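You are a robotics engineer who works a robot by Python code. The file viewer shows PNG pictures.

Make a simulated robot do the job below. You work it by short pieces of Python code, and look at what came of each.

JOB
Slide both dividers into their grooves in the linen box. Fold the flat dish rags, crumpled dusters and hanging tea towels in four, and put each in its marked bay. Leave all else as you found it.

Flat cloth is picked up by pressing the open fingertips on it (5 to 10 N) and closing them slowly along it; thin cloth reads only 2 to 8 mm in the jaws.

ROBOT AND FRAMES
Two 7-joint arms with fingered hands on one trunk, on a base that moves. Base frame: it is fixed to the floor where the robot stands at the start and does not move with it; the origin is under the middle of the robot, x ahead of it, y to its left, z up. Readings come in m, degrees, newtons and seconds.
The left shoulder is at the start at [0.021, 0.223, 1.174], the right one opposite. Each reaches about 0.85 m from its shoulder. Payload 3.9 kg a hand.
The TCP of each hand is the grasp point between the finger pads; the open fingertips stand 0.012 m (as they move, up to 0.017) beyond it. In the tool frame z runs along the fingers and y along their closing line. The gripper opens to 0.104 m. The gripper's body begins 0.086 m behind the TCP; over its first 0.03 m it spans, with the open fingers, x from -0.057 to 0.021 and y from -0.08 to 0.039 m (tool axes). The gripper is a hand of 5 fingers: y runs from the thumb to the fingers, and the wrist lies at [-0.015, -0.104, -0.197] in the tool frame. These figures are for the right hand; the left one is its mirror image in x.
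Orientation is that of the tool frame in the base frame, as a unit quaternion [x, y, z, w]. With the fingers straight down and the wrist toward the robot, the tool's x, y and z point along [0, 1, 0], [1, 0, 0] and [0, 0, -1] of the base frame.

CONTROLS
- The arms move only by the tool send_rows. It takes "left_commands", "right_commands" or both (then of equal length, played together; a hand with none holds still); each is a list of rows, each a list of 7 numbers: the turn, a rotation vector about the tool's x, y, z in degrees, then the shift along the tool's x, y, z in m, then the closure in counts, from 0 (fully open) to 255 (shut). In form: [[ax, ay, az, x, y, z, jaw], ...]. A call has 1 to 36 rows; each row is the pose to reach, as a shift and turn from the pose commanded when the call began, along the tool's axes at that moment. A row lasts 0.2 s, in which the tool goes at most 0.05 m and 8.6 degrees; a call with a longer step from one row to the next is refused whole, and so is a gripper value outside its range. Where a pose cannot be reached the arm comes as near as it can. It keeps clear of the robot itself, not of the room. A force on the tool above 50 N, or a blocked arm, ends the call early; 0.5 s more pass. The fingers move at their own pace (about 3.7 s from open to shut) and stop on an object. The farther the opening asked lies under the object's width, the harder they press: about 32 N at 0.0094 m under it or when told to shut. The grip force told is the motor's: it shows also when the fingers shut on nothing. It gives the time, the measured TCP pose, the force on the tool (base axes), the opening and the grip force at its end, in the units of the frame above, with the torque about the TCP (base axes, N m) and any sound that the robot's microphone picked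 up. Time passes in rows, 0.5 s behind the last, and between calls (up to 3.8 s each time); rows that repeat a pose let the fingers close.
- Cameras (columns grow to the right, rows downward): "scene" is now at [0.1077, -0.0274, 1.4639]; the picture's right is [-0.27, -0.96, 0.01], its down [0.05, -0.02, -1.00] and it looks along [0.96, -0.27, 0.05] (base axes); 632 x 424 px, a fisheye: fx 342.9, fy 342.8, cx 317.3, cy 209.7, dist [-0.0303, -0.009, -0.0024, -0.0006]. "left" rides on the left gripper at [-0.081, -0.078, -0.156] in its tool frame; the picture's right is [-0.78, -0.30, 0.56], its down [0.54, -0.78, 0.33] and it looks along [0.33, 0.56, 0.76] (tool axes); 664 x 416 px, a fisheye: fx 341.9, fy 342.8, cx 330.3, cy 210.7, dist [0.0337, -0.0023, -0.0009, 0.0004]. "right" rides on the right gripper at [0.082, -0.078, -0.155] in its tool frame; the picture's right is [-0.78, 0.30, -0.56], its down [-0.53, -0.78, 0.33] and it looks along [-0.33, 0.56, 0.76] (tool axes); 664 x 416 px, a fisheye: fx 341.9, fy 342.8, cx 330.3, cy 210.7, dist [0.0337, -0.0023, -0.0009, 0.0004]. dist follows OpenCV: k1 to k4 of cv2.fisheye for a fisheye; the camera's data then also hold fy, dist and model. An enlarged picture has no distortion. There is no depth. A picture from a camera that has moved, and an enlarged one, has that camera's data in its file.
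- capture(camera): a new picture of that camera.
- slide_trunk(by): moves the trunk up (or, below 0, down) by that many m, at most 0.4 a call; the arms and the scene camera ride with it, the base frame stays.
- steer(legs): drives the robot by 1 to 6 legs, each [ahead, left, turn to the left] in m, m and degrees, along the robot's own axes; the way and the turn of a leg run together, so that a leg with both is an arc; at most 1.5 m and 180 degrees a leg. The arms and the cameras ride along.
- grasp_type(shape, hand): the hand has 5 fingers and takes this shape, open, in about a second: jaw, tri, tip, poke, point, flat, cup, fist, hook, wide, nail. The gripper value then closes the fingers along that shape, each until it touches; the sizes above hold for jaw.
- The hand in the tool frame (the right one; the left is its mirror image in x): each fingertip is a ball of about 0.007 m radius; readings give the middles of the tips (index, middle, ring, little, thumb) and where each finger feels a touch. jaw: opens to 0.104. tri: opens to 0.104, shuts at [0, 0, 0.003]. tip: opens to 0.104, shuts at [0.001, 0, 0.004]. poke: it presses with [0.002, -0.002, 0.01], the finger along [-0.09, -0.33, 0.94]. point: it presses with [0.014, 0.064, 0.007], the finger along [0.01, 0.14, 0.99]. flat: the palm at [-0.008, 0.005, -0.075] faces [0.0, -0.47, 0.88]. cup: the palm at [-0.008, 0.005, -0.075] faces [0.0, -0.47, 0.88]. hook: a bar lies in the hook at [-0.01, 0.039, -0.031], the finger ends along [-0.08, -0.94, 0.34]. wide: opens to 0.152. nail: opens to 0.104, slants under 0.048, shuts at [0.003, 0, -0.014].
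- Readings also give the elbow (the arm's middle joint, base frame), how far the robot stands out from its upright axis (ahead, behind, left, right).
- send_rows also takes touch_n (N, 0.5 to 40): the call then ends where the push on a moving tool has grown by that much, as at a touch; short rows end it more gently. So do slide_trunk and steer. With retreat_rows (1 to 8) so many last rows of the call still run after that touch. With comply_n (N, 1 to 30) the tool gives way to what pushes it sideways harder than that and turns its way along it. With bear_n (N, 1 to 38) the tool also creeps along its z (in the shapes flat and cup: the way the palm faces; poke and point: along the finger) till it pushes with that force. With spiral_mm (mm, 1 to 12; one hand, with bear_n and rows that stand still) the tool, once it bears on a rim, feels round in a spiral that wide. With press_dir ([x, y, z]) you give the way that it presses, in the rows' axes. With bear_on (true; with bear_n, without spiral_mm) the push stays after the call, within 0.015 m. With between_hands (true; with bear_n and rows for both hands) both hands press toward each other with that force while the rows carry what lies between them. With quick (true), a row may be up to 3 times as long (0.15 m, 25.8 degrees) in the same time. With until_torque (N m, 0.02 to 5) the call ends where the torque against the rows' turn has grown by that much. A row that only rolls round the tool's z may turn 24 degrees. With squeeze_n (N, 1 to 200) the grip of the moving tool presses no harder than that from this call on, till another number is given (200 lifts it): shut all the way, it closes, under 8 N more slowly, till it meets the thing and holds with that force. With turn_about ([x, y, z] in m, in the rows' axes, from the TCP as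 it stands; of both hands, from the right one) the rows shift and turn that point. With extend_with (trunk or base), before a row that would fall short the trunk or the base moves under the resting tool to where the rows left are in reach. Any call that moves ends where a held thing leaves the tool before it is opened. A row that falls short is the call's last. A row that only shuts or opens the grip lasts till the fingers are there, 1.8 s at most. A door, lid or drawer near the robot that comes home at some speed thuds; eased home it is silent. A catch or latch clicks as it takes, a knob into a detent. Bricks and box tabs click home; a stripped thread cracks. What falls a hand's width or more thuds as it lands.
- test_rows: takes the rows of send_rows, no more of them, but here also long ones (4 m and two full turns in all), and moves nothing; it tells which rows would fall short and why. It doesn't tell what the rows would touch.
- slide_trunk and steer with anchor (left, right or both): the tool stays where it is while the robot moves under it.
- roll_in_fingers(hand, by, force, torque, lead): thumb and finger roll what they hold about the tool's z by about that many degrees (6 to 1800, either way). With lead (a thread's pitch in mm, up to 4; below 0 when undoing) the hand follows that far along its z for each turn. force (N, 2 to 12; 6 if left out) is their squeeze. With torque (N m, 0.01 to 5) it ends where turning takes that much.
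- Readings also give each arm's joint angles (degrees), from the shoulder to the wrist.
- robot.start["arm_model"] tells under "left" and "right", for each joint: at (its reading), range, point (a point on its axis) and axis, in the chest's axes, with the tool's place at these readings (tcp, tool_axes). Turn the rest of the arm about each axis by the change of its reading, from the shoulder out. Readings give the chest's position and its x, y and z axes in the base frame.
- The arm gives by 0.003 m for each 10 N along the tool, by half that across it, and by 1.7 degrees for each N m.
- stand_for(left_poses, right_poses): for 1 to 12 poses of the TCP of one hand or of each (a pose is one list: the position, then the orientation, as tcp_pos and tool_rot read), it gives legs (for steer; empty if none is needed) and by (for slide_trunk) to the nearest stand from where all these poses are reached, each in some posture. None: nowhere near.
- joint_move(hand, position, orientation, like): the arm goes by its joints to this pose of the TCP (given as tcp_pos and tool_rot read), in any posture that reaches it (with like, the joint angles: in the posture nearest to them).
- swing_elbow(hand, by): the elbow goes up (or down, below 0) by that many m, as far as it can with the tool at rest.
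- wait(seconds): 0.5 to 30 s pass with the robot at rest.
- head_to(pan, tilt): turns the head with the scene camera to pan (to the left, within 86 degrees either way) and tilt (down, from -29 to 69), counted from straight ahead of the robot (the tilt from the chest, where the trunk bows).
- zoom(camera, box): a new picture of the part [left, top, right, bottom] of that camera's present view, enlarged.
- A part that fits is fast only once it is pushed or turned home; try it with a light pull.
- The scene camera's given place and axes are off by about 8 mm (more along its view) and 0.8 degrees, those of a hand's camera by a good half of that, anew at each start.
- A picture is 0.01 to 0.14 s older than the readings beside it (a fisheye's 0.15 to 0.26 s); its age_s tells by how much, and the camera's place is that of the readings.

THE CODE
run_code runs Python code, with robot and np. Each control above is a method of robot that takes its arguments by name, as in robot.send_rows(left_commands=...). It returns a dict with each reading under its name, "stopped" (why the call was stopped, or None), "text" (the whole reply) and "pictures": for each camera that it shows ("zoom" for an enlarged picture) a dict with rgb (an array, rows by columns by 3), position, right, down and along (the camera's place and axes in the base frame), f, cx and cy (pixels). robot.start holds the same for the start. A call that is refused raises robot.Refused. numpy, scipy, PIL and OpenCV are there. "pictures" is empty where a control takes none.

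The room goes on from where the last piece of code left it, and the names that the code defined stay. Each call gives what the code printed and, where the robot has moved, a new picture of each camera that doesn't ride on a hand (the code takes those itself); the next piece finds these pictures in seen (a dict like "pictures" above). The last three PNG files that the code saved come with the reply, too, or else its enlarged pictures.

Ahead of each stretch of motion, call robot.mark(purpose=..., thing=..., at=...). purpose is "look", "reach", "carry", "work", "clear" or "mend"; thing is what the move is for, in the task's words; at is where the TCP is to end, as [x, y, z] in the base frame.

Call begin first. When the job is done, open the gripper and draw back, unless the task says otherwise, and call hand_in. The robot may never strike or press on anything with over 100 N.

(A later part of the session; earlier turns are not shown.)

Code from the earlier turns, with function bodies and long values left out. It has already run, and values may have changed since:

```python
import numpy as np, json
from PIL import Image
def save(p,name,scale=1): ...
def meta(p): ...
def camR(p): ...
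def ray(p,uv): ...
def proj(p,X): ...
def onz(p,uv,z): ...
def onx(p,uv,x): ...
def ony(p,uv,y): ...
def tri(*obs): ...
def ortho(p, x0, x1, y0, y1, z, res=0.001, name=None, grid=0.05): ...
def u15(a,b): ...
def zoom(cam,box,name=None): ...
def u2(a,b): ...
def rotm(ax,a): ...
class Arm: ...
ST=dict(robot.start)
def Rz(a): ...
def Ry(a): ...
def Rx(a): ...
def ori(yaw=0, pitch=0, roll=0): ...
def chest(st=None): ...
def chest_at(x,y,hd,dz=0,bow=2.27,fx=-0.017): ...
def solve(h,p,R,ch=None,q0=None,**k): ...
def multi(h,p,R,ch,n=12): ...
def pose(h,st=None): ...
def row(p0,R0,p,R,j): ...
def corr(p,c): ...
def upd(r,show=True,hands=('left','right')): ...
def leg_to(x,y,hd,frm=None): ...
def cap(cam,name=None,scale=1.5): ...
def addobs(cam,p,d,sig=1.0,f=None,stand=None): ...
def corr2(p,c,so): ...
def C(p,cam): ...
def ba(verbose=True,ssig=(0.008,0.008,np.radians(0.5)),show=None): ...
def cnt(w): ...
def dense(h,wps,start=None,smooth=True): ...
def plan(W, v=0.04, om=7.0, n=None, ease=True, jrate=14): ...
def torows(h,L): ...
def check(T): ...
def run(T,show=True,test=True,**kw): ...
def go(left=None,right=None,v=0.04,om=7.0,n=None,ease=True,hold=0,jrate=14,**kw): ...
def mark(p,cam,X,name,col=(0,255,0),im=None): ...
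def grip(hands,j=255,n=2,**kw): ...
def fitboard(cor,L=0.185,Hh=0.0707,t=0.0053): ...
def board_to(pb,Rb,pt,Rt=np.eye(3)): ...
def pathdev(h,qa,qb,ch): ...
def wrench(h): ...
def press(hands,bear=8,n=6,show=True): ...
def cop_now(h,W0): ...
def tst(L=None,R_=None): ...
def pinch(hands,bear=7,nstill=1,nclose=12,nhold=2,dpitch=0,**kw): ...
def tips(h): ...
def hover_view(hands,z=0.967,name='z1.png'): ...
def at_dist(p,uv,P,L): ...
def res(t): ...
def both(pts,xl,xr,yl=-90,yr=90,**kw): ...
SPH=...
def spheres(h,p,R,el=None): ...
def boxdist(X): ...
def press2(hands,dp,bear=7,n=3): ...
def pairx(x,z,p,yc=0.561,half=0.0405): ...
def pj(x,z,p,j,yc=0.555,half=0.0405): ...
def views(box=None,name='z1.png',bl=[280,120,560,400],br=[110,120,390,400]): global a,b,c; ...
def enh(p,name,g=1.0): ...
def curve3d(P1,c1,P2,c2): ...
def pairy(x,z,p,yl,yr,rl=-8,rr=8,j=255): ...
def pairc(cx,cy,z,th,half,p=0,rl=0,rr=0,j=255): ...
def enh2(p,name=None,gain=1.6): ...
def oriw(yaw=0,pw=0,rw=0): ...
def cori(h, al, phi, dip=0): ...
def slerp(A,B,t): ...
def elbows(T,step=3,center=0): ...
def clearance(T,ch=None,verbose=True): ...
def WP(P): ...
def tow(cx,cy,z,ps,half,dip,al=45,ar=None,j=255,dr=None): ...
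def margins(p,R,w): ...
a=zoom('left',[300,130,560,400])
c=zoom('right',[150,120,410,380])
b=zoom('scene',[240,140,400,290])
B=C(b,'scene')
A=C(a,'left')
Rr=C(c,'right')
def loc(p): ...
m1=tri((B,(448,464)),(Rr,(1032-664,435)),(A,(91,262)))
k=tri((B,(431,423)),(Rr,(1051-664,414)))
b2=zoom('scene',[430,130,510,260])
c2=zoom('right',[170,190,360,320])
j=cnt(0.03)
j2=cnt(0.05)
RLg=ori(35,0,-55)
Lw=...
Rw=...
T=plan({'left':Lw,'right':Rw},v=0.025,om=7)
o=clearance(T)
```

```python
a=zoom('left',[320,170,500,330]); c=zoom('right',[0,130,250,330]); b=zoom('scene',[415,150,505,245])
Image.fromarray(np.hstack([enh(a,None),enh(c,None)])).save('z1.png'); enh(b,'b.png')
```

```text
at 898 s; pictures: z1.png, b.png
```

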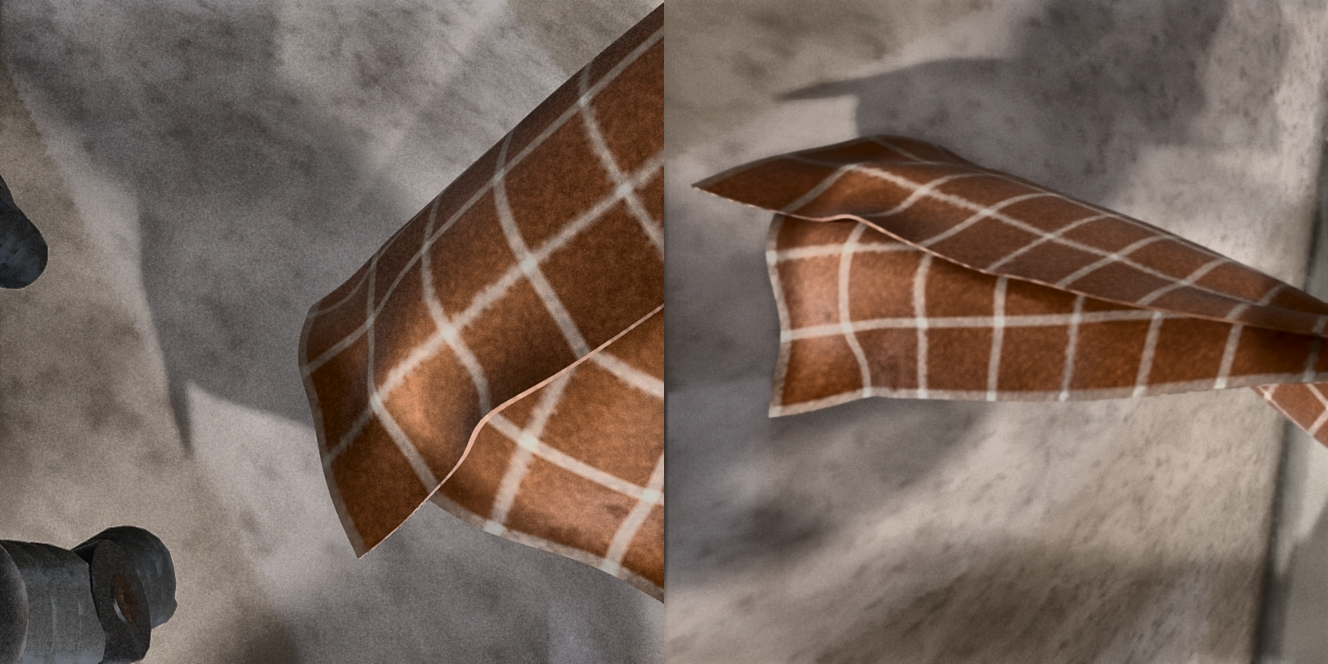

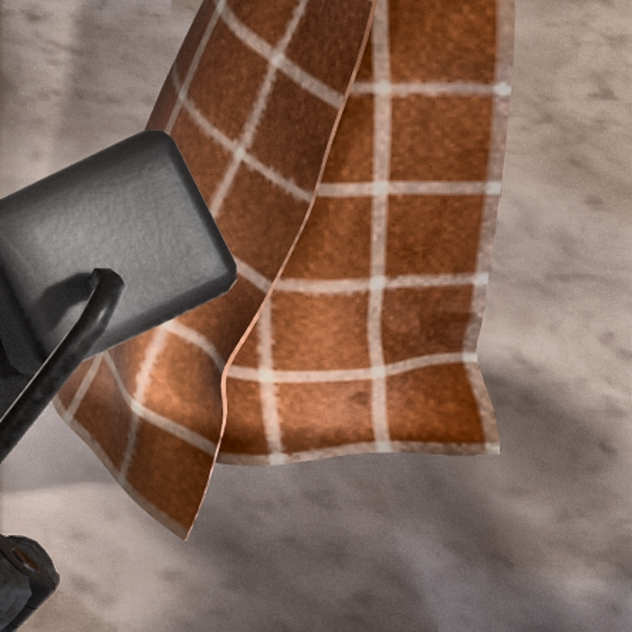

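```python
L0=cap('left'); R0=cap('right'); S0=cap('scene')
Image.fromarray(np.hstack([L0['rgb'],R0['rgb']]).astype(np.uint8)).save('z1.png')
save(S0,'s.png',1.5)
```

```text
at 898 s; pictures: z1.png, s.png
```

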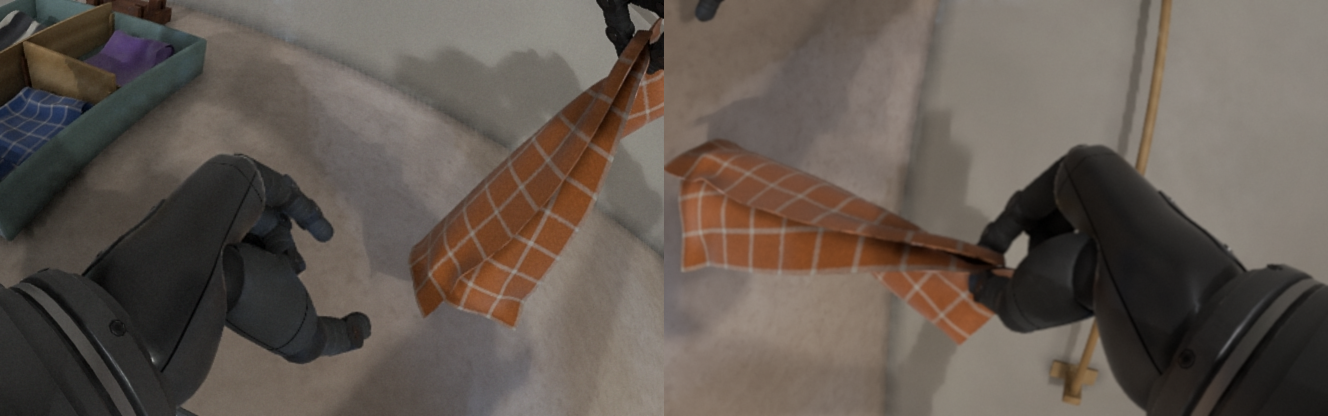

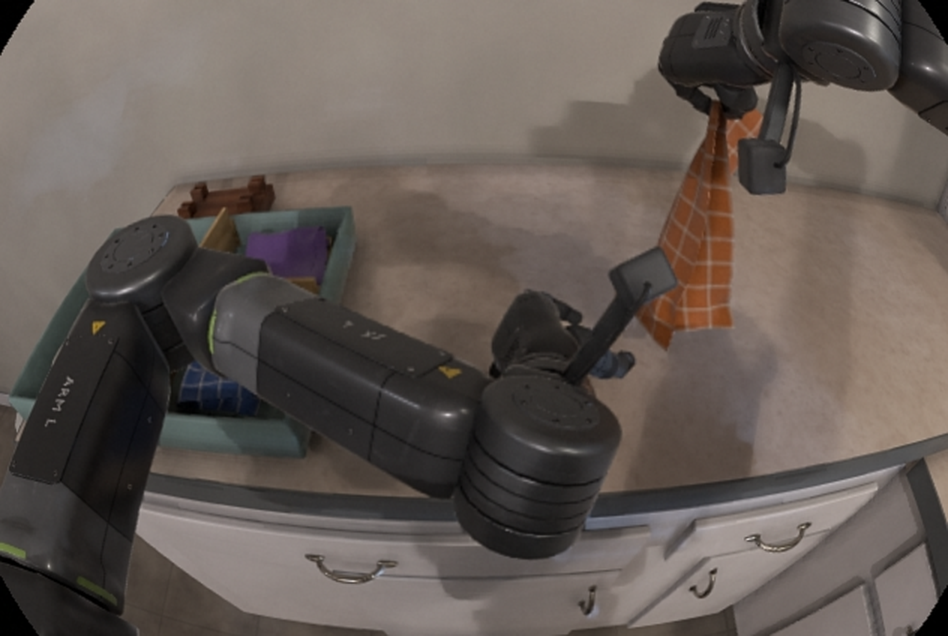

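```python
views([390,130,530,270],bl=[380,170,580,370],br=[0,110,200,310])
print(a['rgb'].shape,c['rgb'].shape,b['rgb'].shape)
```

```text
(664, 664, 3) (664, 664, 3) (632, 632, 3)
at 898 s; pictures: z1.png, b.png
```

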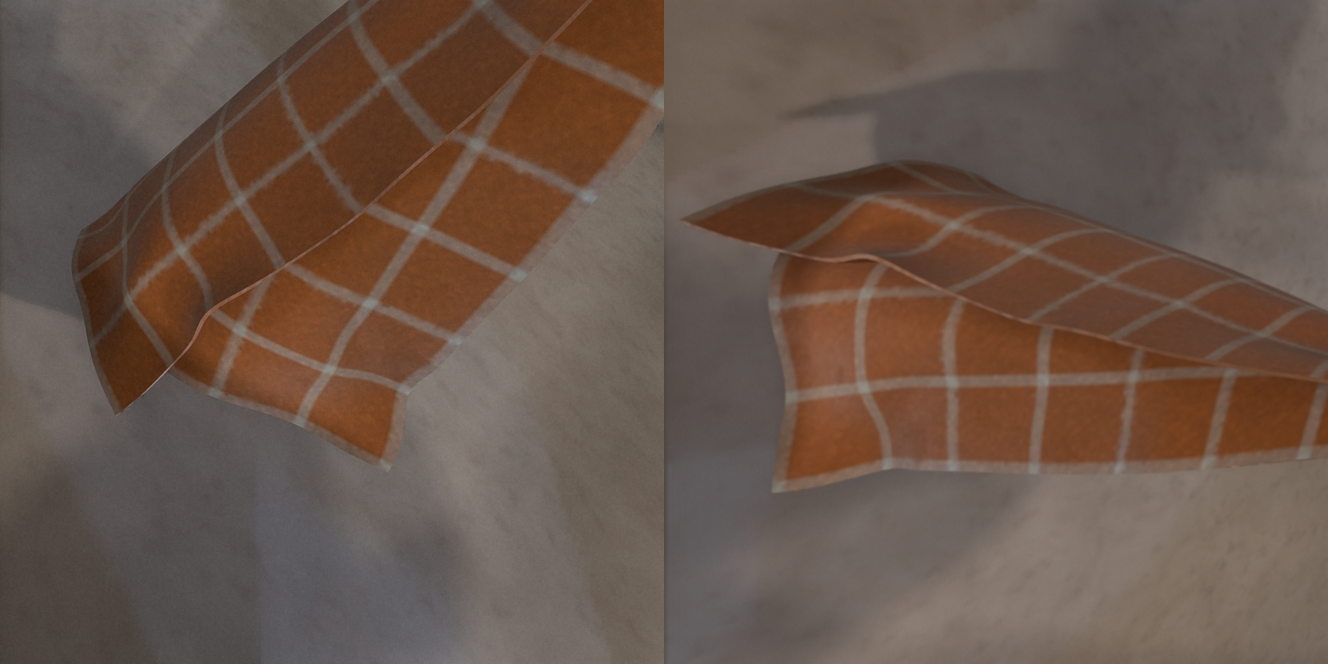

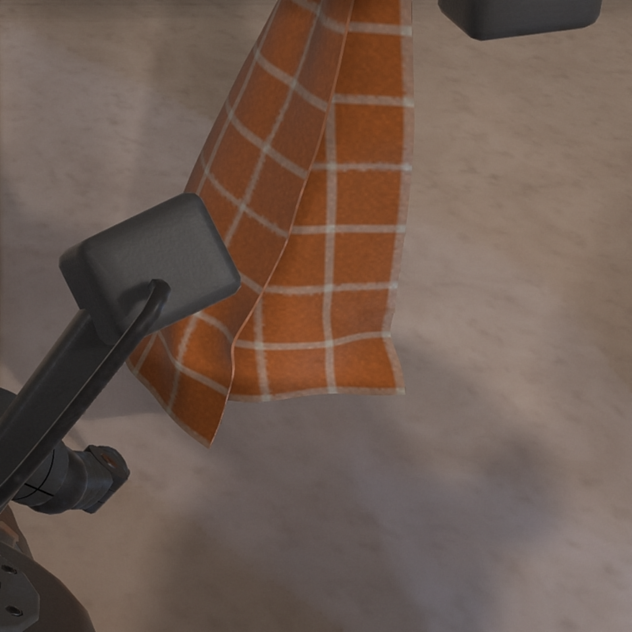

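```python
A_,C_,B_=C(a,'left'),C(c,'right'),C(b,'scene')
def T3(n,pa,pc,pb):
    obs=[(p,uv) for p,uv in ((A_,pa),(C_,pc),(B_,pb)) if uv is not None]
    X,r=tri(*obs); print(n,X.round(4),r); return X
C1=T3('C1',(117,414),(681-664,219),(210,447))
C2=T3('C2',(390,471),(773-664,492),(405,394))
T3('e2_1',(408,391),(886-664,468),(389,334))
T3('e2_2',(458,342),(952-664,468),(395,286))
T3('e2_3',(521,276),(1035-664,471),(403,229))
T3('e2_4',(591,197),(1120-664,470),(408,167))
T3('b2_1',(301,424),(790-664,398),(333,392))
T3('b2_2',(215,393),(773-664,303),(265,399))
T3('g2_11',(330,370),(863-664,388),(329,343))
T3('e1_1',(172,364),(787-664,252),(227,394))
T3('e1_2',(207,314),(880-664,258),(233,345))
T3('e1_3',(280,267),(953-664,291),(262,290))
T3('e1_4',(360,211),(1030-664,321),(288,237))
T3('g1_11',(128,294),(866-664,198),(178,366))
T3('b1_1',(92,346),(793-664,185),(168,411))
T3('b1_2',(77,279),(890-664,162),(135,368))
print(pose('left'),tips('left'))
```

```text
C1 [0.6296 0.0853 1.0315] [0.0018, 0.0023, 0.0009]
C2 [0.629  0.0158 1.0635] [0.0016, 0.002, 0.0007]
e2_1 [0.6425 0.0241 1.0833] [0.0018, 0.0025, 0.0011]
e2_2 [0.6426 0.0309 1.108 ] [0.0017, 0.0024, 0.0012]
e2_3 [0.646  0.0359 1.1329] [0.0017, 0.0024, 0.0012]
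e2_4 [0.6488 0.0424 1.1583] [0.0016, 0.0025, 0.0015]
b2_1 [0.6356 0.0402 1.058 ] [0.0014, 0.0021, 0.0008]
b2_2 [0.6348 0.0671 1.0551] [0.0015, 0.0024, 0.0009]
g2_11 [0.6382 0.049  1.0824] [0.0017, 0.0025, 0.0013]
e1_1 [0.6385 0.0811 1.0542] [0.0017, 0.0028, 0.0011]
e1_2 [0.6459 0.0826 1.0745] [0.0012, 0.0017, 0.0012]
e1_3 [0.6453 0.0798 1.1036] [0.0017, 0.0024, 0.0016]
e1_4 [0.6462 0.0773 1.1295] [0.0019, 0.0026, 0.0011]
g1_11 [0.6557 0.0971 1.0543] [0.0027, 0.0033, 0.0006]
b1_1 [0.6517 0.0961 1.0299] [0.0012, 0.0024, 0.0015]
b1_2 [0.6718 0.1066 1.0353] [0.0015, 0.0031, 0.0023]
(array([0.5996, 0.1753, 1.085 ]), array([[-0.3356,  0.8168,  0.4693],
       [ 0.4633,  0.5769, -0.6727],
       [-0.8202, -0.0083, -0.572 ]])) [[0.6274 0.1915 1.0825]
 [0.5718 0.2093 1.1062]
 [0.5595 0.2198 1.0956]
 [0.552  0.2303 1.0901]
 [0.5737 0.1538 1.0839]]
at 898 s; pictures: none, as the robot has not moved
```

```python
a2=zoom('left',[484,0,664,220]); c2=zoom('right',[150,180,360,360])
hh=max(a2['rgb'].shape[0],c2['rgb'].shape[0]); pad=lambda im:np.pad(im,((0,hh-im.shape[0]),(0,0),(0,0)))
Image.fromarray(np.hstack([pad(a2['rgb']),pad(c2['rgb'])])).save('z1.png')
b2=zoom('scene',[430,50,530,170],'b.png')
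print(a2['rgb'].shape,c2['rgb'].shape,tips('right')[[0,4]])
```

```text
(664, 664, 3) (664, 664, 3) [[0.7036 0.0671 1.2626]
 [0.6968 0.0574 1.2668]]
at 898 s; pictures: z1.png, b.png
```

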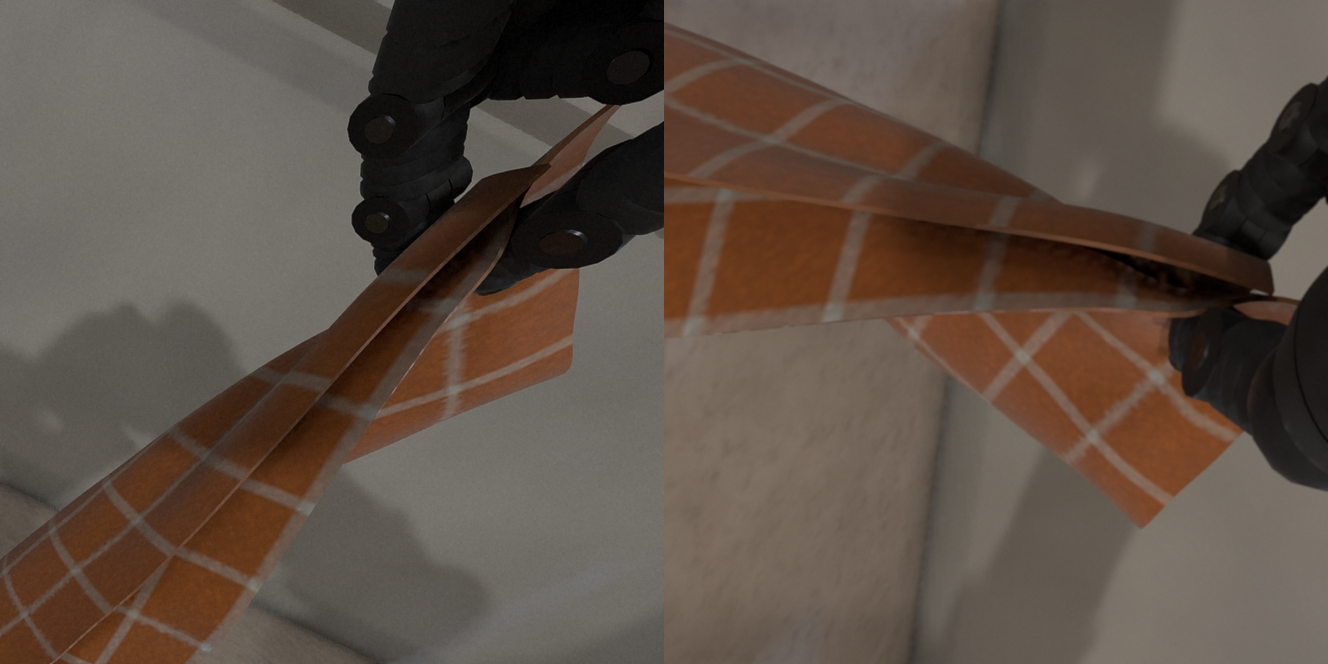

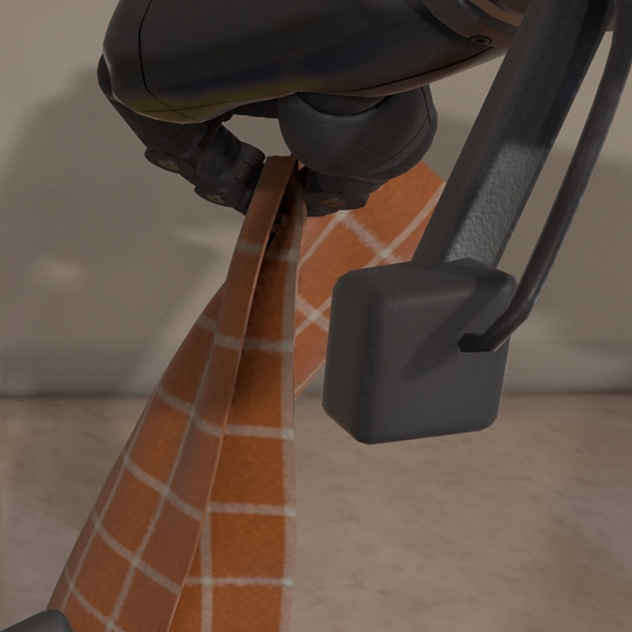

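```python
import linecache,re
ks=[k for k in linecache.cache if re.fullmatch(r'code\d+',k)]
ks.sort(key=lambda k:int(k[4:]))
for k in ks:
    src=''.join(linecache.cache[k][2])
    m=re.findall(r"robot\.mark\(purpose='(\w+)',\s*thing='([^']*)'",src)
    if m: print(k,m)
```

```text
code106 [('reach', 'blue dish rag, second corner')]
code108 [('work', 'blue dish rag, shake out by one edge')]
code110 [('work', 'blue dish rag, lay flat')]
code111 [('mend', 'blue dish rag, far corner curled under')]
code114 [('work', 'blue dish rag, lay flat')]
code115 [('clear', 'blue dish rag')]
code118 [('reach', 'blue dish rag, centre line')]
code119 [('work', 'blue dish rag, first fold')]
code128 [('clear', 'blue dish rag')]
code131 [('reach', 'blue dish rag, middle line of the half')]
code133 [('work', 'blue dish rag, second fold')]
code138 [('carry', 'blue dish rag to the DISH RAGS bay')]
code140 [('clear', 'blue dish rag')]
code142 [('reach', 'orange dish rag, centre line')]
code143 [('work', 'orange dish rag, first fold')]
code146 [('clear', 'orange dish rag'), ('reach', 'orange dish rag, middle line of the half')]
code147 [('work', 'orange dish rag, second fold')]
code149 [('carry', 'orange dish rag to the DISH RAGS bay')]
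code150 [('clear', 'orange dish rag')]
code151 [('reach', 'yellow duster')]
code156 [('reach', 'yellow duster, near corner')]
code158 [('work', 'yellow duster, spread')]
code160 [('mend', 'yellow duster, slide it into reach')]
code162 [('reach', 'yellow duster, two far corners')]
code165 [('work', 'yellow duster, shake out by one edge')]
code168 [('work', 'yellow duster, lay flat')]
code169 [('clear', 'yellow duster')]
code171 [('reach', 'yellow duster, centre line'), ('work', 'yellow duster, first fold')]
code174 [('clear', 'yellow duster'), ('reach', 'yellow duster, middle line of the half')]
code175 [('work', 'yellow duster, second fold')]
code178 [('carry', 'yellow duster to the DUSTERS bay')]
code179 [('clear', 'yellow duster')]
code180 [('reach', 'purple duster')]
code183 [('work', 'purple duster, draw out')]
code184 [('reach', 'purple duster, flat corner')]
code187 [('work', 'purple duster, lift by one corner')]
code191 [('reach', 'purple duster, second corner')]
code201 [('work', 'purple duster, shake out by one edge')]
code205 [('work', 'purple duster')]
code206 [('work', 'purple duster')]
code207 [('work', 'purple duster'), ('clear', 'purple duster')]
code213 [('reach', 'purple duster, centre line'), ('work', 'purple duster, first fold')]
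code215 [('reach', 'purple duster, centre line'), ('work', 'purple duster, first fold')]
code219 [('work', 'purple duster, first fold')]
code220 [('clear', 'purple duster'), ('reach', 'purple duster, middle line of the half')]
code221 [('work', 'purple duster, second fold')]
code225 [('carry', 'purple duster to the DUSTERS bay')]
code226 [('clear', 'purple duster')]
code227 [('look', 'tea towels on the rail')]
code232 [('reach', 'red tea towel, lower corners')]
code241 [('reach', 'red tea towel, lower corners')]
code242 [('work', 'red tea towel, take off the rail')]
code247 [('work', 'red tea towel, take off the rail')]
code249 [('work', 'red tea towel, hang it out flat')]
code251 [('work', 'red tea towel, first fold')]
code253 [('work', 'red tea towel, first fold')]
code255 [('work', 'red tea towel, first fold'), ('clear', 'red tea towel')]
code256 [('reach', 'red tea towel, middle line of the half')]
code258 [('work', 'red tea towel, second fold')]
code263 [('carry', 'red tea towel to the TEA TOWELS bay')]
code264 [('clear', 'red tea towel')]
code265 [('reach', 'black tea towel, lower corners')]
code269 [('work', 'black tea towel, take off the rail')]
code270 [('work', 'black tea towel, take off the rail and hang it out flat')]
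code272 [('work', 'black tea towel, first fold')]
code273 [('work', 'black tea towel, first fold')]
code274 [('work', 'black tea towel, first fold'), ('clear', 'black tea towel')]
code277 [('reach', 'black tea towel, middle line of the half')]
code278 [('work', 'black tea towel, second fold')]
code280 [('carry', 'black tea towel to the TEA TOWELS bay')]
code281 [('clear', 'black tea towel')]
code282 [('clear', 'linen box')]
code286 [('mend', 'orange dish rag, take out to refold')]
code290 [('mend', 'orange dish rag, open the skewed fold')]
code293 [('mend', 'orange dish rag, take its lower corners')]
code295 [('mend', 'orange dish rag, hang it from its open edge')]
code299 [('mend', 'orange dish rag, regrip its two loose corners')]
at 898 s; pictures: none, as the robot has not moved
```

```python
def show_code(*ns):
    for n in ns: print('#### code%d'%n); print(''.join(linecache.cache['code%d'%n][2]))
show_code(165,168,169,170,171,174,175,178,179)
```

```text
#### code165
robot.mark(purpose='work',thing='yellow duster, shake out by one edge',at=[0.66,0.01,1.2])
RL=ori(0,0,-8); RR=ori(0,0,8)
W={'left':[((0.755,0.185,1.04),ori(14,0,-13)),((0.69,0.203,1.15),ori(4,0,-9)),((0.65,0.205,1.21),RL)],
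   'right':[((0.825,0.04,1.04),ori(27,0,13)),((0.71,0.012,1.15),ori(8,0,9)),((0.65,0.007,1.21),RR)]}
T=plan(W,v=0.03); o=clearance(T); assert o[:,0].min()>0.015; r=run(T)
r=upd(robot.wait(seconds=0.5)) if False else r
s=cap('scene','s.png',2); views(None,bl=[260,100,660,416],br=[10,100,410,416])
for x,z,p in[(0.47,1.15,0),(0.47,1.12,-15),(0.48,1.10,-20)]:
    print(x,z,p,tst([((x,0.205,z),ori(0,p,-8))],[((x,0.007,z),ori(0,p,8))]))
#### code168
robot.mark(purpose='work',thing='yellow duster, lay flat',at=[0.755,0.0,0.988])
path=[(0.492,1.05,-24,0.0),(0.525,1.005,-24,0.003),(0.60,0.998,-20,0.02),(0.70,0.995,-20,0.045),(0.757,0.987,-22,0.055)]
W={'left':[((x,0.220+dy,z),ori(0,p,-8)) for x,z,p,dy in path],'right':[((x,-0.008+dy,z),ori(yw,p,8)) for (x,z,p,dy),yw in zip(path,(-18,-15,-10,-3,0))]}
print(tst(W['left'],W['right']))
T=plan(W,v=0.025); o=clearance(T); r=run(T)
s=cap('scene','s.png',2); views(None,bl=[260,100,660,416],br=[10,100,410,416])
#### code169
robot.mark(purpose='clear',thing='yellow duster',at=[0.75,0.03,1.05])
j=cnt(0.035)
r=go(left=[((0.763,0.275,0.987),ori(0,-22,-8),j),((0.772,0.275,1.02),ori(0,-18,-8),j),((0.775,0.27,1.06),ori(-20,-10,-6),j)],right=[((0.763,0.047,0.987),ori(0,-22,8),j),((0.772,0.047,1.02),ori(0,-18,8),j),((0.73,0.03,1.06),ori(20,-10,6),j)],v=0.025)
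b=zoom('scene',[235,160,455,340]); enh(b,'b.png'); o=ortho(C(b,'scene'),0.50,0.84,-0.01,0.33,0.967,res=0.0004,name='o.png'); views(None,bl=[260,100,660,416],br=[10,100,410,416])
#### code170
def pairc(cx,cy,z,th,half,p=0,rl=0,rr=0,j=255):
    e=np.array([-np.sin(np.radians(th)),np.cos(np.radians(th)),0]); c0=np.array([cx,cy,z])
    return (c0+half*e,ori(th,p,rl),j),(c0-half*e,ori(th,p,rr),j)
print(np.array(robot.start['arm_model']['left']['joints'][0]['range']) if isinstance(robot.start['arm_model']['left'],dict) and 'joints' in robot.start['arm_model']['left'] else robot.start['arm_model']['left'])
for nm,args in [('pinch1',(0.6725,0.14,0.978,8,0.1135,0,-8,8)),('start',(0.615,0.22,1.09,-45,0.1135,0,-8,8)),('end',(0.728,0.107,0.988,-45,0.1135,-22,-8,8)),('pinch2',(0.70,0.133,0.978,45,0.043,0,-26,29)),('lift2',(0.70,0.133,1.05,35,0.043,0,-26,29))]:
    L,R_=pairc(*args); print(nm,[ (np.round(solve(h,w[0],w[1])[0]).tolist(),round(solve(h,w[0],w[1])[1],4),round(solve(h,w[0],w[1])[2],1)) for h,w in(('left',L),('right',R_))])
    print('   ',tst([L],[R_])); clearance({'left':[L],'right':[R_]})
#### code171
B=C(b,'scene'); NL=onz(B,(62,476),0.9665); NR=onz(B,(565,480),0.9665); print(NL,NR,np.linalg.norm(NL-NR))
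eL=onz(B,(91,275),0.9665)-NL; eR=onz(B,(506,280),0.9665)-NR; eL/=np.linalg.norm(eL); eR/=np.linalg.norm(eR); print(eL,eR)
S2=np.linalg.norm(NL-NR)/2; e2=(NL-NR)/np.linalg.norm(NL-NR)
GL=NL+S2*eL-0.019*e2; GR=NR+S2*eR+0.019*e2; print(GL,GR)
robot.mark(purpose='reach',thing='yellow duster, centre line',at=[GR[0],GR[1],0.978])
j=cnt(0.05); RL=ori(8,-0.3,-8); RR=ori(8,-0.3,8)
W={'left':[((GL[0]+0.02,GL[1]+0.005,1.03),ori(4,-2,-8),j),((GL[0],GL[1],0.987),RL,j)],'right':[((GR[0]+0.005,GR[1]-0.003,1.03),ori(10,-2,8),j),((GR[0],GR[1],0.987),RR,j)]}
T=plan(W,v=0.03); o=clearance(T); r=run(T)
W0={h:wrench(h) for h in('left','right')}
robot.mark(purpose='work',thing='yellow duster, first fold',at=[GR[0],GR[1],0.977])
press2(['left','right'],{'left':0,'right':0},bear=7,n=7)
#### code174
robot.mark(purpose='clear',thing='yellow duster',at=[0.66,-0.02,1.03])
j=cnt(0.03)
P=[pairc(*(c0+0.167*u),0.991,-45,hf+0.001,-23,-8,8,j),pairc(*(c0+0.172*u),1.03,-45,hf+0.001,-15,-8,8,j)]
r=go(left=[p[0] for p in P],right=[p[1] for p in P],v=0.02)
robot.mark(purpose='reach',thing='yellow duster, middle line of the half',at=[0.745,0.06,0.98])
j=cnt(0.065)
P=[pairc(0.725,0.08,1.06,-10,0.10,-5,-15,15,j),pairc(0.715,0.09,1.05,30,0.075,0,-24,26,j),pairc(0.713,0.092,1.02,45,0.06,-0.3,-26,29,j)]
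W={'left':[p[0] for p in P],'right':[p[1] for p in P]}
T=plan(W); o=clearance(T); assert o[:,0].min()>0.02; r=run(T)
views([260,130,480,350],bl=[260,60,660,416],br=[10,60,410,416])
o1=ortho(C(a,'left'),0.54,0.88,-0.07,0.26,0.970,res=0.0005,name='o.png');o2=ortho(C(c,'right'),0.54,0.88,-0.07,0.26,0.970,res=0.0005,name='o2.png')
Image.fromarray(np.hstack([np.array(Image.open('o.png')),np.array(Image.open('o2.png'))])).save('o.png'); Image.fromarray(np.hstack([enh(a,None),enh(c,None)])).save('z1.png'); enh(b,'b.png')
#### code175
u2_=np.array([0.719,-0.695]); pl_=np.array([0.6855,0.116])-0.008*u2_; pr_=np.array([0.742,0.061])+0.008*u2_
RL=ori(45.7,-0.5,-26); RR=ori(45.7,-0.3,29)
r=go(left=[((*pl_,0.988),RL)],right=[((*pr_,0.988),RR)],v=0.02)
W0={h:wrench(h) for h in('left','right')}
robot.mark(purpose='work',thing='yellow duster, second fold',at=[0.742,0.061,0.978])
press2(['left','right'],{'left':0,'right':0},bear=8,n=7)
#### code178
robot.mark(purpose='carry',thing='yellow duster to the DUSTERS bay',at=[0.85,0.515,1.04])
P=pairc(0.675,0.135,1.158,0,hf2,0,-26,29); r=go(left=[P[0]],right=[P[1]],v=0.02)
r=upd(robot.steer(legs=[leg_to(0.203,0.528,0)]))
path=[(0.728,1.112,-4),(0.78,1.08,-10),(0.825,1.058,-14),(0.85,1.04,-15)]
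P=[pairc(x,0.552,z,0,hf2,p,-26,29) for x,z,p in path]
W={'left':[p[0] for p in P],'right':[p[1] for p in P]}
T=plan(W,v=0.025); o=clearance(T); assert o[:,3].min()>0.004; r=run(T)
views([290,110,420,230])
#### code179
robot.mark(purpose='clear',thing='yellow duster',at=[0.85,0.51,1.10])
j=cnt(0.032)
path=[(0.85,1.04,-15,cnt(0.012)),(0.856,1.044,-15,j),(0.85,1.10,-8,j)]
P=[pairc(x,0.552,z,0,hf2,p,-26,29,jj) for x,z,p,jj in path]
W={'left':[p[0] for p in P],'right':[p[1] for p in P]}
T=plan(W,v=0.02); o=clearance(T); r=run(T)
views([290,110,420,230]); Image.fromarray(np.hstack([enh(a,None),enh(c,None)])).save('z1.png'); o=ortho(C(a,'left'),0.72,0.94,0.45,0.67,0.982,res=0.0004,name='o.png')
at 898 s; pictures: none, as the robot has not moved
```

```python
def q_(h,p,R,q0=None):
    q,e,an,el=solve(h,np.array(p,float),R,None,q0=q0 if q0 is not None else ST[h+'_joint angles'],center=0); return q,e,an,el
def follow(h,wps,n=8,q0=None):
    p0,R0_=pose(h); q=ST[h+'_joint angles'] if q0 is None else q0; worst=0
    for p,R in wps:
        for t in np.linspace(0,1,n+1)[1:]:
            q,e,an,el=q_(h,p0+(np.array(p)-p0)*t,slerp(R0_,R,t),q); worst=max(worst,e+an/500)
        p0,R0_=np.array(p,float),R
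    return np.round(q).tolist(),round(worst,4),np.round(el,2).tolist()
for yw in (-45,-75,-100):
  for pt,rl in ((0,-52),(-30,-52),(-30,-30),(-15,-20)):
    print(yw,pt,rl,follow('right',[((0.70,0.03,1.31),ori((45+yw)/2,pt/2,(rl-52)/2)),((0.68,0.0,1.34),ori(yw,pt,rl))]))
print()
for al in (50,70):
  for phi,dip in ((0,0),(0,20),(15,20),(-15,20)):
    print(al,phi,dip,follow('left',[((0.70,0.07,1.16),cori('left',al,phi,dip))]))
print()
for yw,rl in ((-60,55),(-60,75),(-90,60),(-90,80)):
    print(yw,rl,follow('left',[((0.60,0.15,1.14),ori(-20,0,0)),((0.64,0.1,1.16),ori(yw,0,rl))]))
```

```text
-45 0 -52 ([143.0, 1.0, -146.0, 53.0, 100.0, -114.0, 35.0], np.float64(0.0064), [0.43, 0.06, 1.43])
-45 -30 -52 ([131.0, -2.0, -145.0, 20.0, 105.0, -114.0, 3.0], np.float64(0.073), [0.48, 0.07, 1.38])
-45 -30 -30 ([129.0, 0.0, -146.0, 6.0, 121.0, -114.0, 14.0], np.float64(0.0855), [0.49, 0.06, 1.37])
-45 -15 -20 ([145.0, 16.0, -129.0, 49.0, 109.0, -114.0, 48.0], np.float64(0.0001), [0.42, -0.02, 1.43])
-75 0 -52 ([128.0, -4.0, -145.0, 22.0, 89.0, -114.0, 32.0], np.float64(0.115), [0.49, 0.09, 1.37])
-75 -30 -52 ([131.0, 1.0, -144.0, 20.0, 114.0, -114.0, 29.0], np.float64(0.1251), [0.48, 0.06, 1.38])
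-75 -30 -30 ([135.0, 7.0, -145.0, 20.0, 127.0, -114.0, 49.0], np.float64(0.0982), [0.47, 0.03, 1.4])
-75 -15 -20 ([139.0, 6.0, -146.0, 27.0, 123.0, -114.0, 60.0], np.float64(0.067), [0.45, 0.03, 1.42])
-100 0 -52 ([122.0, -8.0, -146.0, 3.0, 96.0, -114.0, 41.0], np.float64(0.1776), [0.51, 0.11, 1.33])
-100 -30 -52 ([133.0, 6.0, -145.0, 20.0, 133.0, -112.0, 61.0], np.float64(0.1757), [0.47, 0.03, 1.39])
-100 -30 -30 ([136.0, 10.0, -145.0, 20.0, 137.0, -113.0, 77.0], np.float64(0.1273), [0.46, 0.01, 1.4])
-100 -15 -20 ([135.0, 4.0, -145.0, 20.0, 121.0, -114.0, 78.0], np.float64(0.12), [0.47, 0.04, 1.4])

50 0 0 ([76.0, -5.0, -84.0, 98.0, -14.0, -88.0, 171.0], np.float64(0.0), [0.53, 0.45, 1.1])
50 0 20 ([84.0, -6.0, -78.0, 97.0, 13.0, -93.0, 171.0], np.float64(0.0), [0.54, 0.45, 1.15])
50 15 20 ([67.0, -11.0, -68.0, 97.0, -6.0, -93.0, 171.0], np.float64(0.0), [0.51, 0.42, 1.06])
50 -15 20 ([95.0, -4.0, -83.0, 96.0, 26.0, -90.0, 163.0], np.float64(0.0), [0.54, 0.45, 1.2])
70 0 0 ([77.0, 7.0, -83.0, 103.0, -9.0, -62.0, 171.0], np.float64(0.0), [0.54, 0.52, 1.11])
70 0 20 ([84.0, 7.0, -80.0, 103.0, 19.0, -66.0, 171.0], np.float64(0.0), [0.55, 0.52, 1.15])
70 15 20 ([65.0, 1.0, -68.0, 104.0, -1.0, -67.0, 171.0], np.float64(0.0), [0.52, 0.49, 1.04])
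70 -15 20 ([90.0, 7.0, -79.0, 99.0, 34.0, -66.0, 154.0], np.float64(0.0), [0.55, 0.52, 1.18])

-60 55 ([126.0, -13.0, -99.0, 93.0, 59.0, -79.0, 36.0], np.float64(0.0), [0.48, 0.41, 1.36])
-60 75 ([131.0, -21.0, -108.0, 95.0, 50.0, -85.0, 40.0], np.float64(0.0), [0.45, 0.36, 1.37])
-90 60 ([121.0, 3.0, -100.0, 109.0, 44.0, -55.0, 22.0], np.float64(0.0), [0.51, 0.5, 1.34])
-90 80 ([128.0, -4.0, -113.0, 115.0, 20.0, -65.0, 40.0], np.float64(0.0), [0.49, 0.46, 1.37])
at 898 s; pictures: none, as the robot has not moved
```

```python
jl=cnt(0.04)
W={'right':[((0.725,0.052,1.29),ori(25,0,-51),255),((0.74,0.04,1.31),ori(0,0,-50),255)],
   'left':[((0.585,0.13,1.11),ori(-15,0,5),jl),((0.605,0.025,1.145),ori(-55,0,76),jl)]}
print(tst(W['left'],W['right']))
T=plan(W,v=0.03); o=clearance(T); elbows(T,6)
print(follow('left',[w[:2] for w in W['left']]+[((0.686,0.074,1.124),ori(-55,0,76))]))
for h in T:
    print(h,robot.test_rows(**{h+'_commands':torows(h,T[h][:36])})['text'][:200])
```

```text
left hand would fall short: row 2 (row 2: the arm would meet the robot's body; short by 0.067 m and 50.0 degrees; no clear posture reaches the last pose from here; it does with the base -0.071 m ahead and -0.071 to the left; it does with the tool turned by [8.0, -20.0, -21.0] degrees about the base axes; with extend_with the robot looks for a place from which the rows are in reach)
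rows 25 hands 0.006 (row 4, spheres 11/11) box 0.120 (row 0) top 0.109 wall 0.342 ik 0.1233
right
   0 [0.701 0.063 1.269] [ 142.   46. -108.  114.   71.  -71.    9.] [ 0.377 -0.168  1.368] 0.0
   6 [0.715 0.057 1.28 ] [ 142.   39. -110.  107.   71.  -77.   14.] [ 0.392 -0.141  1.385] 0.0
   12 [0.726 0.051 1.291] [ 142.   33. -111.   99.   72.  -84.   19.] [ 0.406 -0.11   1.399] 0.0
   18 [0.735 0.045 1.302] [ 141.   26. -113.   90.   73.  -91.   24.] [ 0.42  -0.076  1.409] 0.0
   24 [0.74 0.04 1.31] [ 139.   20. -115.   80.   75.  -97.   27.] [ 0.434 -0.043  1.413] 0.0
left
   0 [0.598 0.175 1.086] [  93.   10.  -89.  128.   31. -103.  163.] [0.547 0.533 1.193] 0.0
   6 [0.588 0.156 1.098] [104.   8. -85. 115.  59. -89. 120.] [0.539 0.527 1.26 ] 0.0
   12 [0.585 0.126 1.112] [113.  -6. -87.  93.  75. -92.  80.] [0.52  0.443 1.307] 0.0
   18 [0.592 0.08  1.128] [120. -22. -93.  78.  68. -97.  50.] [0.481 0.357 1.325] 0.0258
   24 [0.605 0.025 1.145] [ 100.  -22.  -91.   78.   20. -108.   16.] [0.513 0.357 1.227] 0.1233
([93.0, -22.0, -91.0, 78.0, 12.0, -98.0, 11.0], np.float64(0.147), [0.52, 0.36, 1.19])
right every row is in reach
right fingertips at the last pose, as now bent (base frame): [[0.746, 0.04, 1.305], [0.738, 0.079, 1.354], [0.736, 0.074, 1.372], [0.735, 0.069, 1.384], [0.733, 0.037, 1.31]]
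left left hand would fall short: row 18, 19, 20, 21, 22, 23, 24, 25 (row 18: the arm would meet the robot's body; short by 0.005 m and 3.0 degrees; no clear posture reaches the last pose from here; it does
at 898 s; pictures: scene
```

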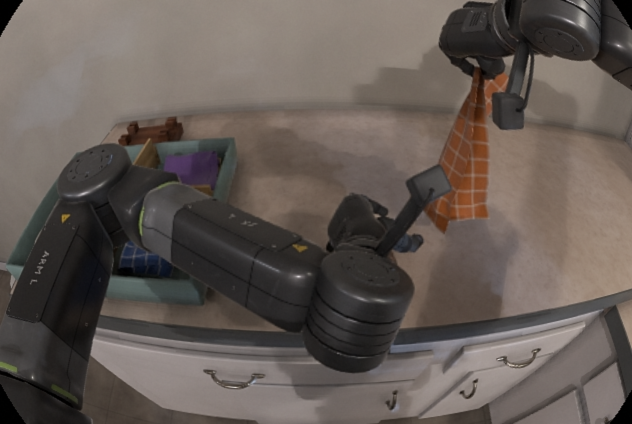

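```python
rel=np.array([-0.062,-0.014,-0.186])
for (x,y,z) in ((0.74,0.10,1.31),(0.74,0.16,1.31),(0.70,0.13,1.31),(0.78,0.13,1.28)):
  for yr,yl in ((0,-65),(-10,-75),(10,-55)):
    P=np.array([x,y,z])+Rz(yr-45)@rel; Rl=ori(yl,0,76); pre=P-0.07*Rl[:,2]
    fr=follow('right',[((x,y,z),ori(yr,0,-50))])
    fl=follow('left',[((0.60,0.2,1.11),ori(-15,0,5)),(pre,Rl)]); fl2=follow('left',[((0.60,0.2,1.11),ori(-15,0,5)),(pre,Rl),(P,Rl)])
    print((x,y,z),yr,yl,'R',fr[0],fr[1],'L',fl[0],fl[1],fl2[1])
```

```text
(0.74, 0.1, 1.31) 0 -65 R [138.0, 11.0, -114.0, 74.0, 77.0, -100.0, 29.0] 0.0 L [130.0, -20.0, -110.0, 103.0, 45.0, -85.0, 44.0] 0.0 0.0
(0.74, 0.1, 1.31) -10 -75 R [136.0, 6.0, -116.0, 65.0, 78.0, -105.0, 31.0] 0.0 L [130.0, -11.0, -111.0, 114.0, 35.0, -79.0, 44.0] 0.0 0.0
(0.74, 0.1, 1.31) 10 -55 R [140.0, 17.0, -112.0, 82.0, 76.0, -94.0, 25.0] 0.0 L [112.0, -22.0, -99.0, 89.0, 35.0, -103.0, 28.0] 0.0295 0.0295
(0.74, 0.16, 1.31) 0 -65 R [137.0, 2.0, -113.0, 65.0, 79.0, -101.0, 29.0] 0.0 L [131.0, -11.0, -111.0, 115.0, 42.0, -87.0, 47.0] 0.0 0.0
(0.74, 0.16, 1.31) -10 -75 R [134.0, -4.0, -115.0, 54.0, 80.0, -107.0, 30.0] 0.0 L [130.0, -1.0, -113.0, 124.0, 31.0, -80.0, 45.0] 0.0 0.0
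(0.74, 0.16, 1.31) 10 -55 R [139.0, 7.0, -110.0, 75.0, 78.0, -95.0, 27.0] 0.0 L [131.0, -20.0, -110.0, 103.0, 51.0, -93.0, 46.0] 0.0 0.0
(0.7, 0.13, 1.31) 0 -65 R [141.0, 10.0, -112.0, 80.0, 81.0, -104.0, 34.0] 0.0 L [133.0, -18.0, -107.0, 113.0, 48.0, -91.0, 49.0] 0.0 0.0
(0.7, 0.13, 1.31) -10 -75 R [139.0, 5.0, -114.0, 71.0, 82.0, -110.0, 37.0] 0.0 L [133.0, -9.0, -109.0, 124.0, 37.0, -85.0, 49.0] 0.0 0.0
(0.7, 0.13, 1.31) 10 -55 R [143.0, 15.0, -110.0, 87.0, 80.0, -98.0, 31.0] 0.0 L [121.0, -22.0, -101.0, 100.0, 46.0, -105.0, 39.0] 0.0166 0.0166
(0.78, 0.13, 1.28) 0 -65 R [132.0, 4.0, -115.0, 63.0, 75.0, -97.0, 28.0] 0.0 L [126.0, -16.0, -116.0, 104.0, 38.0, -82.0, 46.0] 0.0 0.0
(0.78, 0.13, 1.28) -10 -75 R [129.0, -2.0, -117.0, 51.0, 76.0, -102.0, 28.0] 0.0 L [125.0, -6.0, -118.0, 114.0, 27.0, -76.0, 46.0] 0.0 0.0
(0.78, 0.13, 1.28) 10 -55 R [134.0, 10.0, -113.0, 73.0, 74.0, -91.0, 26.0] 0.0 L [119.0, -22.0, -112.0, 92.0, 43.0, -91.0, 40.0] 0.0022 0.0022
at 898 s; pictures: none, as the robot has not moved
```

```python
print(SPH)
Pr=np.array([0.77,0.11,1.32]); P=Pr+Rz(-50)@rel; Rl=ori(-68,0,78); pre=P-0.075*Rl[:,2]; print(P,pre)
W={'right':[((0.74,0.07,1.31),ori(32,0,-51),255),((0.765,0.09,1.32),ori(12,0,-51),255),(Pr,ori(-5,0,-50),255)],
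   'left':[((0.595,0.185,1.075),ori(0,0,-15),jl),((0.61,0.15,1.095),ori(-42,0,38),jl),(pre,Rl,jl)]}
print(tst(W['left'],W['right']))
T=plan(W,v=0.03); o=clearance(T); elbows(T,6); print(o[:,:3].round(3).T)
print(robot.test_rows(**{h+'_commands':torows(h,T[h][:36]) for h in T})['text'][:200])
```

```text
[[ 0.     0.02  -0.01   0.015]
 [ 0.    -0.02  -0.01   0.013]
 [ 0.     0.04  -0.04   0.015]
 [-0.015  0.04  -0.045  0.018]
 [-0.04   0.02  -0.065  0.02 ]
 [-0.03  -0.003 -0.062  0.012]
 [-0.017  0.008 -0.09   0.04 ]
 [-0.017 -0.04  -0.12   0.041]
 [ 0.    -0.045 -0.05   0.021]
 [-0.015 -0.075 -0.16   0.042]
 [-0.015 -0.104 -0.197  0.05 ]
 [ 0.086 -0.085 -0.163  0.023]
 [ 0.04  -0.09  -0.178  0.015]]
[0.7194 0.1485 1.134 ] [0.6514 0.121  1.1496]
every row is in reach
rows 27 hands 0.035 (row 3, spheres 11/11) box 0.119 (row 0) top 0.107 wall 0.310 ik 0.0000
right
   0 [0.702 0.063 1.271] [ 142.   45. -108.  114.   71.  -71.    9.] [ 0.378 -0.167  1.369] 0.0
   6 [0.733 0.068 1.305] [ 142.   36. -108.  100.   74.  -76.   10.] [ 0.399 -0.124  1.394] 0.0
   12 [0.753 0.077 1.316] [ 141.   27. -110.   89.   74.  -83.   15.] [ 0.421 -0.077  1.409] 0.0
   18 [0.765 0.09  1.32 ] [ 139.   16. -112.   77.   75.  -90.   20.] [ 0.441 -0.022  1.414] 0.0
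   24 [0.77  0.106 1.32 ] [ 135.    6. -115.   61.   77.  -98.   23.] [0.46  0.038 1.407] 0.0
   26 [0.77 0.11 1.32] [ 135.    3. -115.   57.   77. -100.   24.] [0.464 0.053 1.403] 0.0
left
   0 [0.599 0.177 1.084] [  93.   10.  -90.  128.   31. -103.  163.] [0.547 0.535 1.192] 0.0
   6 [0.595 0.185 1.075] [102.  15. -87. 119.  58. -86. 121.] [0.538 0.561 1.243] 0.0
   12 [0.598 0.176 1.079] [110.   4. -91. 105.  70. -88.  84.] [0.531 0.501 1.291] 0.0
   18 [0.61  0.15  1.095] [119.  -9. -98.  99.  65. -88.  56.] [0.508 0.43  1.329] 0.0
   24 [0.642 0.126 1.137] [ 127.  -14. -108.  104.   46.  -83.   42.] [0.478 0.4   1.363] 0.0
   26 [0.651 0.121 1.15 ] [ 129.  -14. -112.  105.   39.  -82.   42.] [0.473 0.399 1.37 ] 0.0
[[ 0.039  0.038  0.036  0.035  0.037  0.041  0.049  0.059  0.063  0.055  0.051  0.052  0.059  0.066  0.073  0.082  0.089  0.096  0.096  0.099  0.101
   0.105  0.109  0.113  0.117  0.118  0.119]
 [11.    11.    11.    11.    11.    11.    11.    11.    10.    10.    10.    10.    10.    13.    14.    15.    15.    10.    10.    10.    10.
  10.    10.    10.    14.    14.    14.   ]
 [11.    11.    11.    11.    11.    11.    11.    11.    11.    11.    11.    11.    11.    11.    11.    11.    11.    17.    17.    18.    18.
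  18.    19.    19.    18.    18.    18.   ]]
every row is in reach
left fingertips at the last pose, as now bent (base frame): [[0.667, 0.093, 1.149], [0.609, 0.108, 1.167], [0.604, 0.109, 1.185], [0.599, 0.109, 1.198], [0.642, 0.153, 1.149]]
ri
at 898 s; pictures: scene
```

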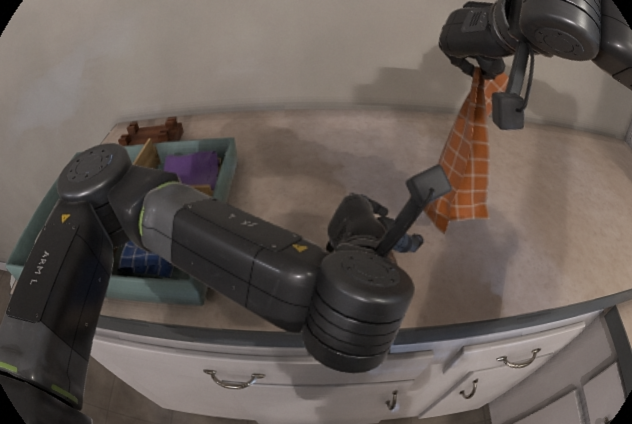

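```python
robot.mark(purpose='mend',thing='orange dish rag, take one free corner to open it out',at=P.tolist())
r=run(T)
L0=cap('left'); R0=cap('right'); S0=cap('scene')
Image.fromarray(np.hstack([L0['rgb'],R0['rgb']]).astype(np.uint8)).save('z1.png')
```

```text
t 903.9 stopped: None base [0.2043, 0.2769, -0.3] chest [0.1807, 0.2768, 1.1855]
  right [0.7701 0.1096 1.3202] ypr [ -4.9  -0.1 -49.7] F [-0.5, -0.5, -0.4] M [-0.01, -0.13, 0.04] w 0.0041 g 12.3 q [134.8, 3.3, -114.9, 56.8, 76.8, -100.5, 23.5] el [0.463, 0.052, 1.402]
  left [0.6509 0.1211 1.1492] ypr [-68.1  -0.2  78.4] F [0.5, 0.2, -0.1] M [-0.02, -0.02, -0.04] w 0.0394 g 0.1 q [106.7, -8.8, -96.5, 105.7, 22.7, -94.9, 20.2] el [0.53, 0.429, 1.265]
  | left joints allow a turn about the tool's z of: [80.0, -50.0]
  | right joints allow a turn about the tool's z of: [60.0, -50.0]
at 904 s; pictures: scene, z1.png
```

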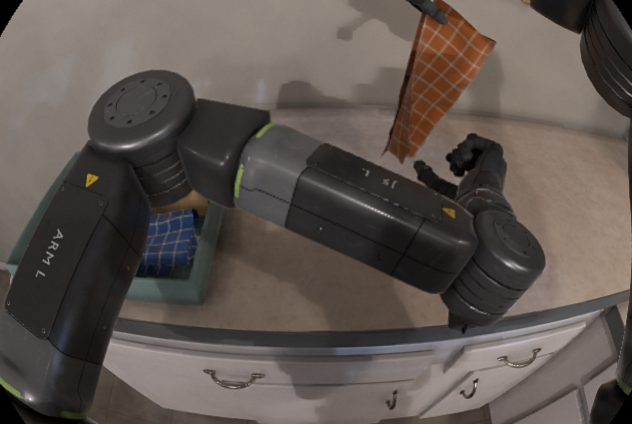

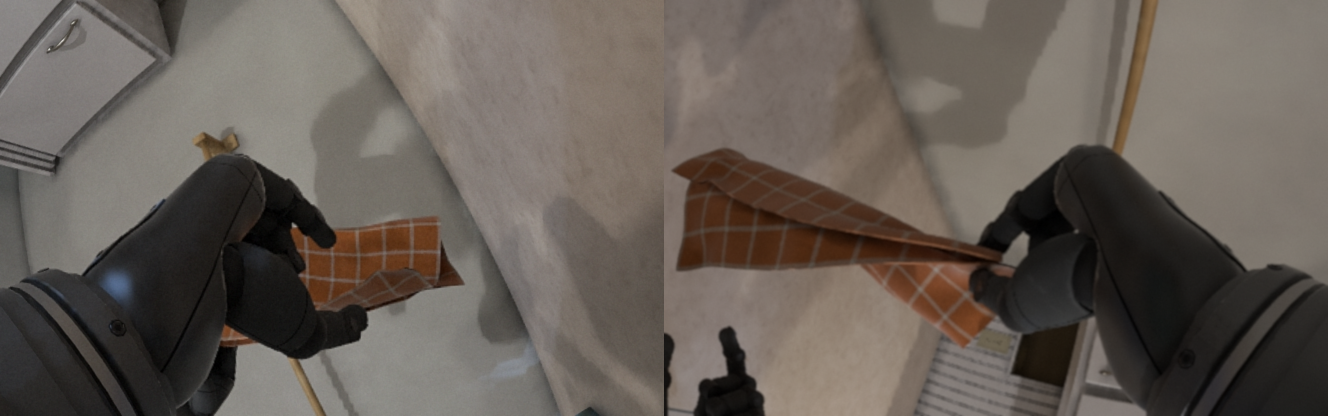

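```python
views([350,70,490,210],bl=[300,160,500,360],br=[0,110,200,310])
```

```text
at 909 s; pictures: z1.png, b.png
```

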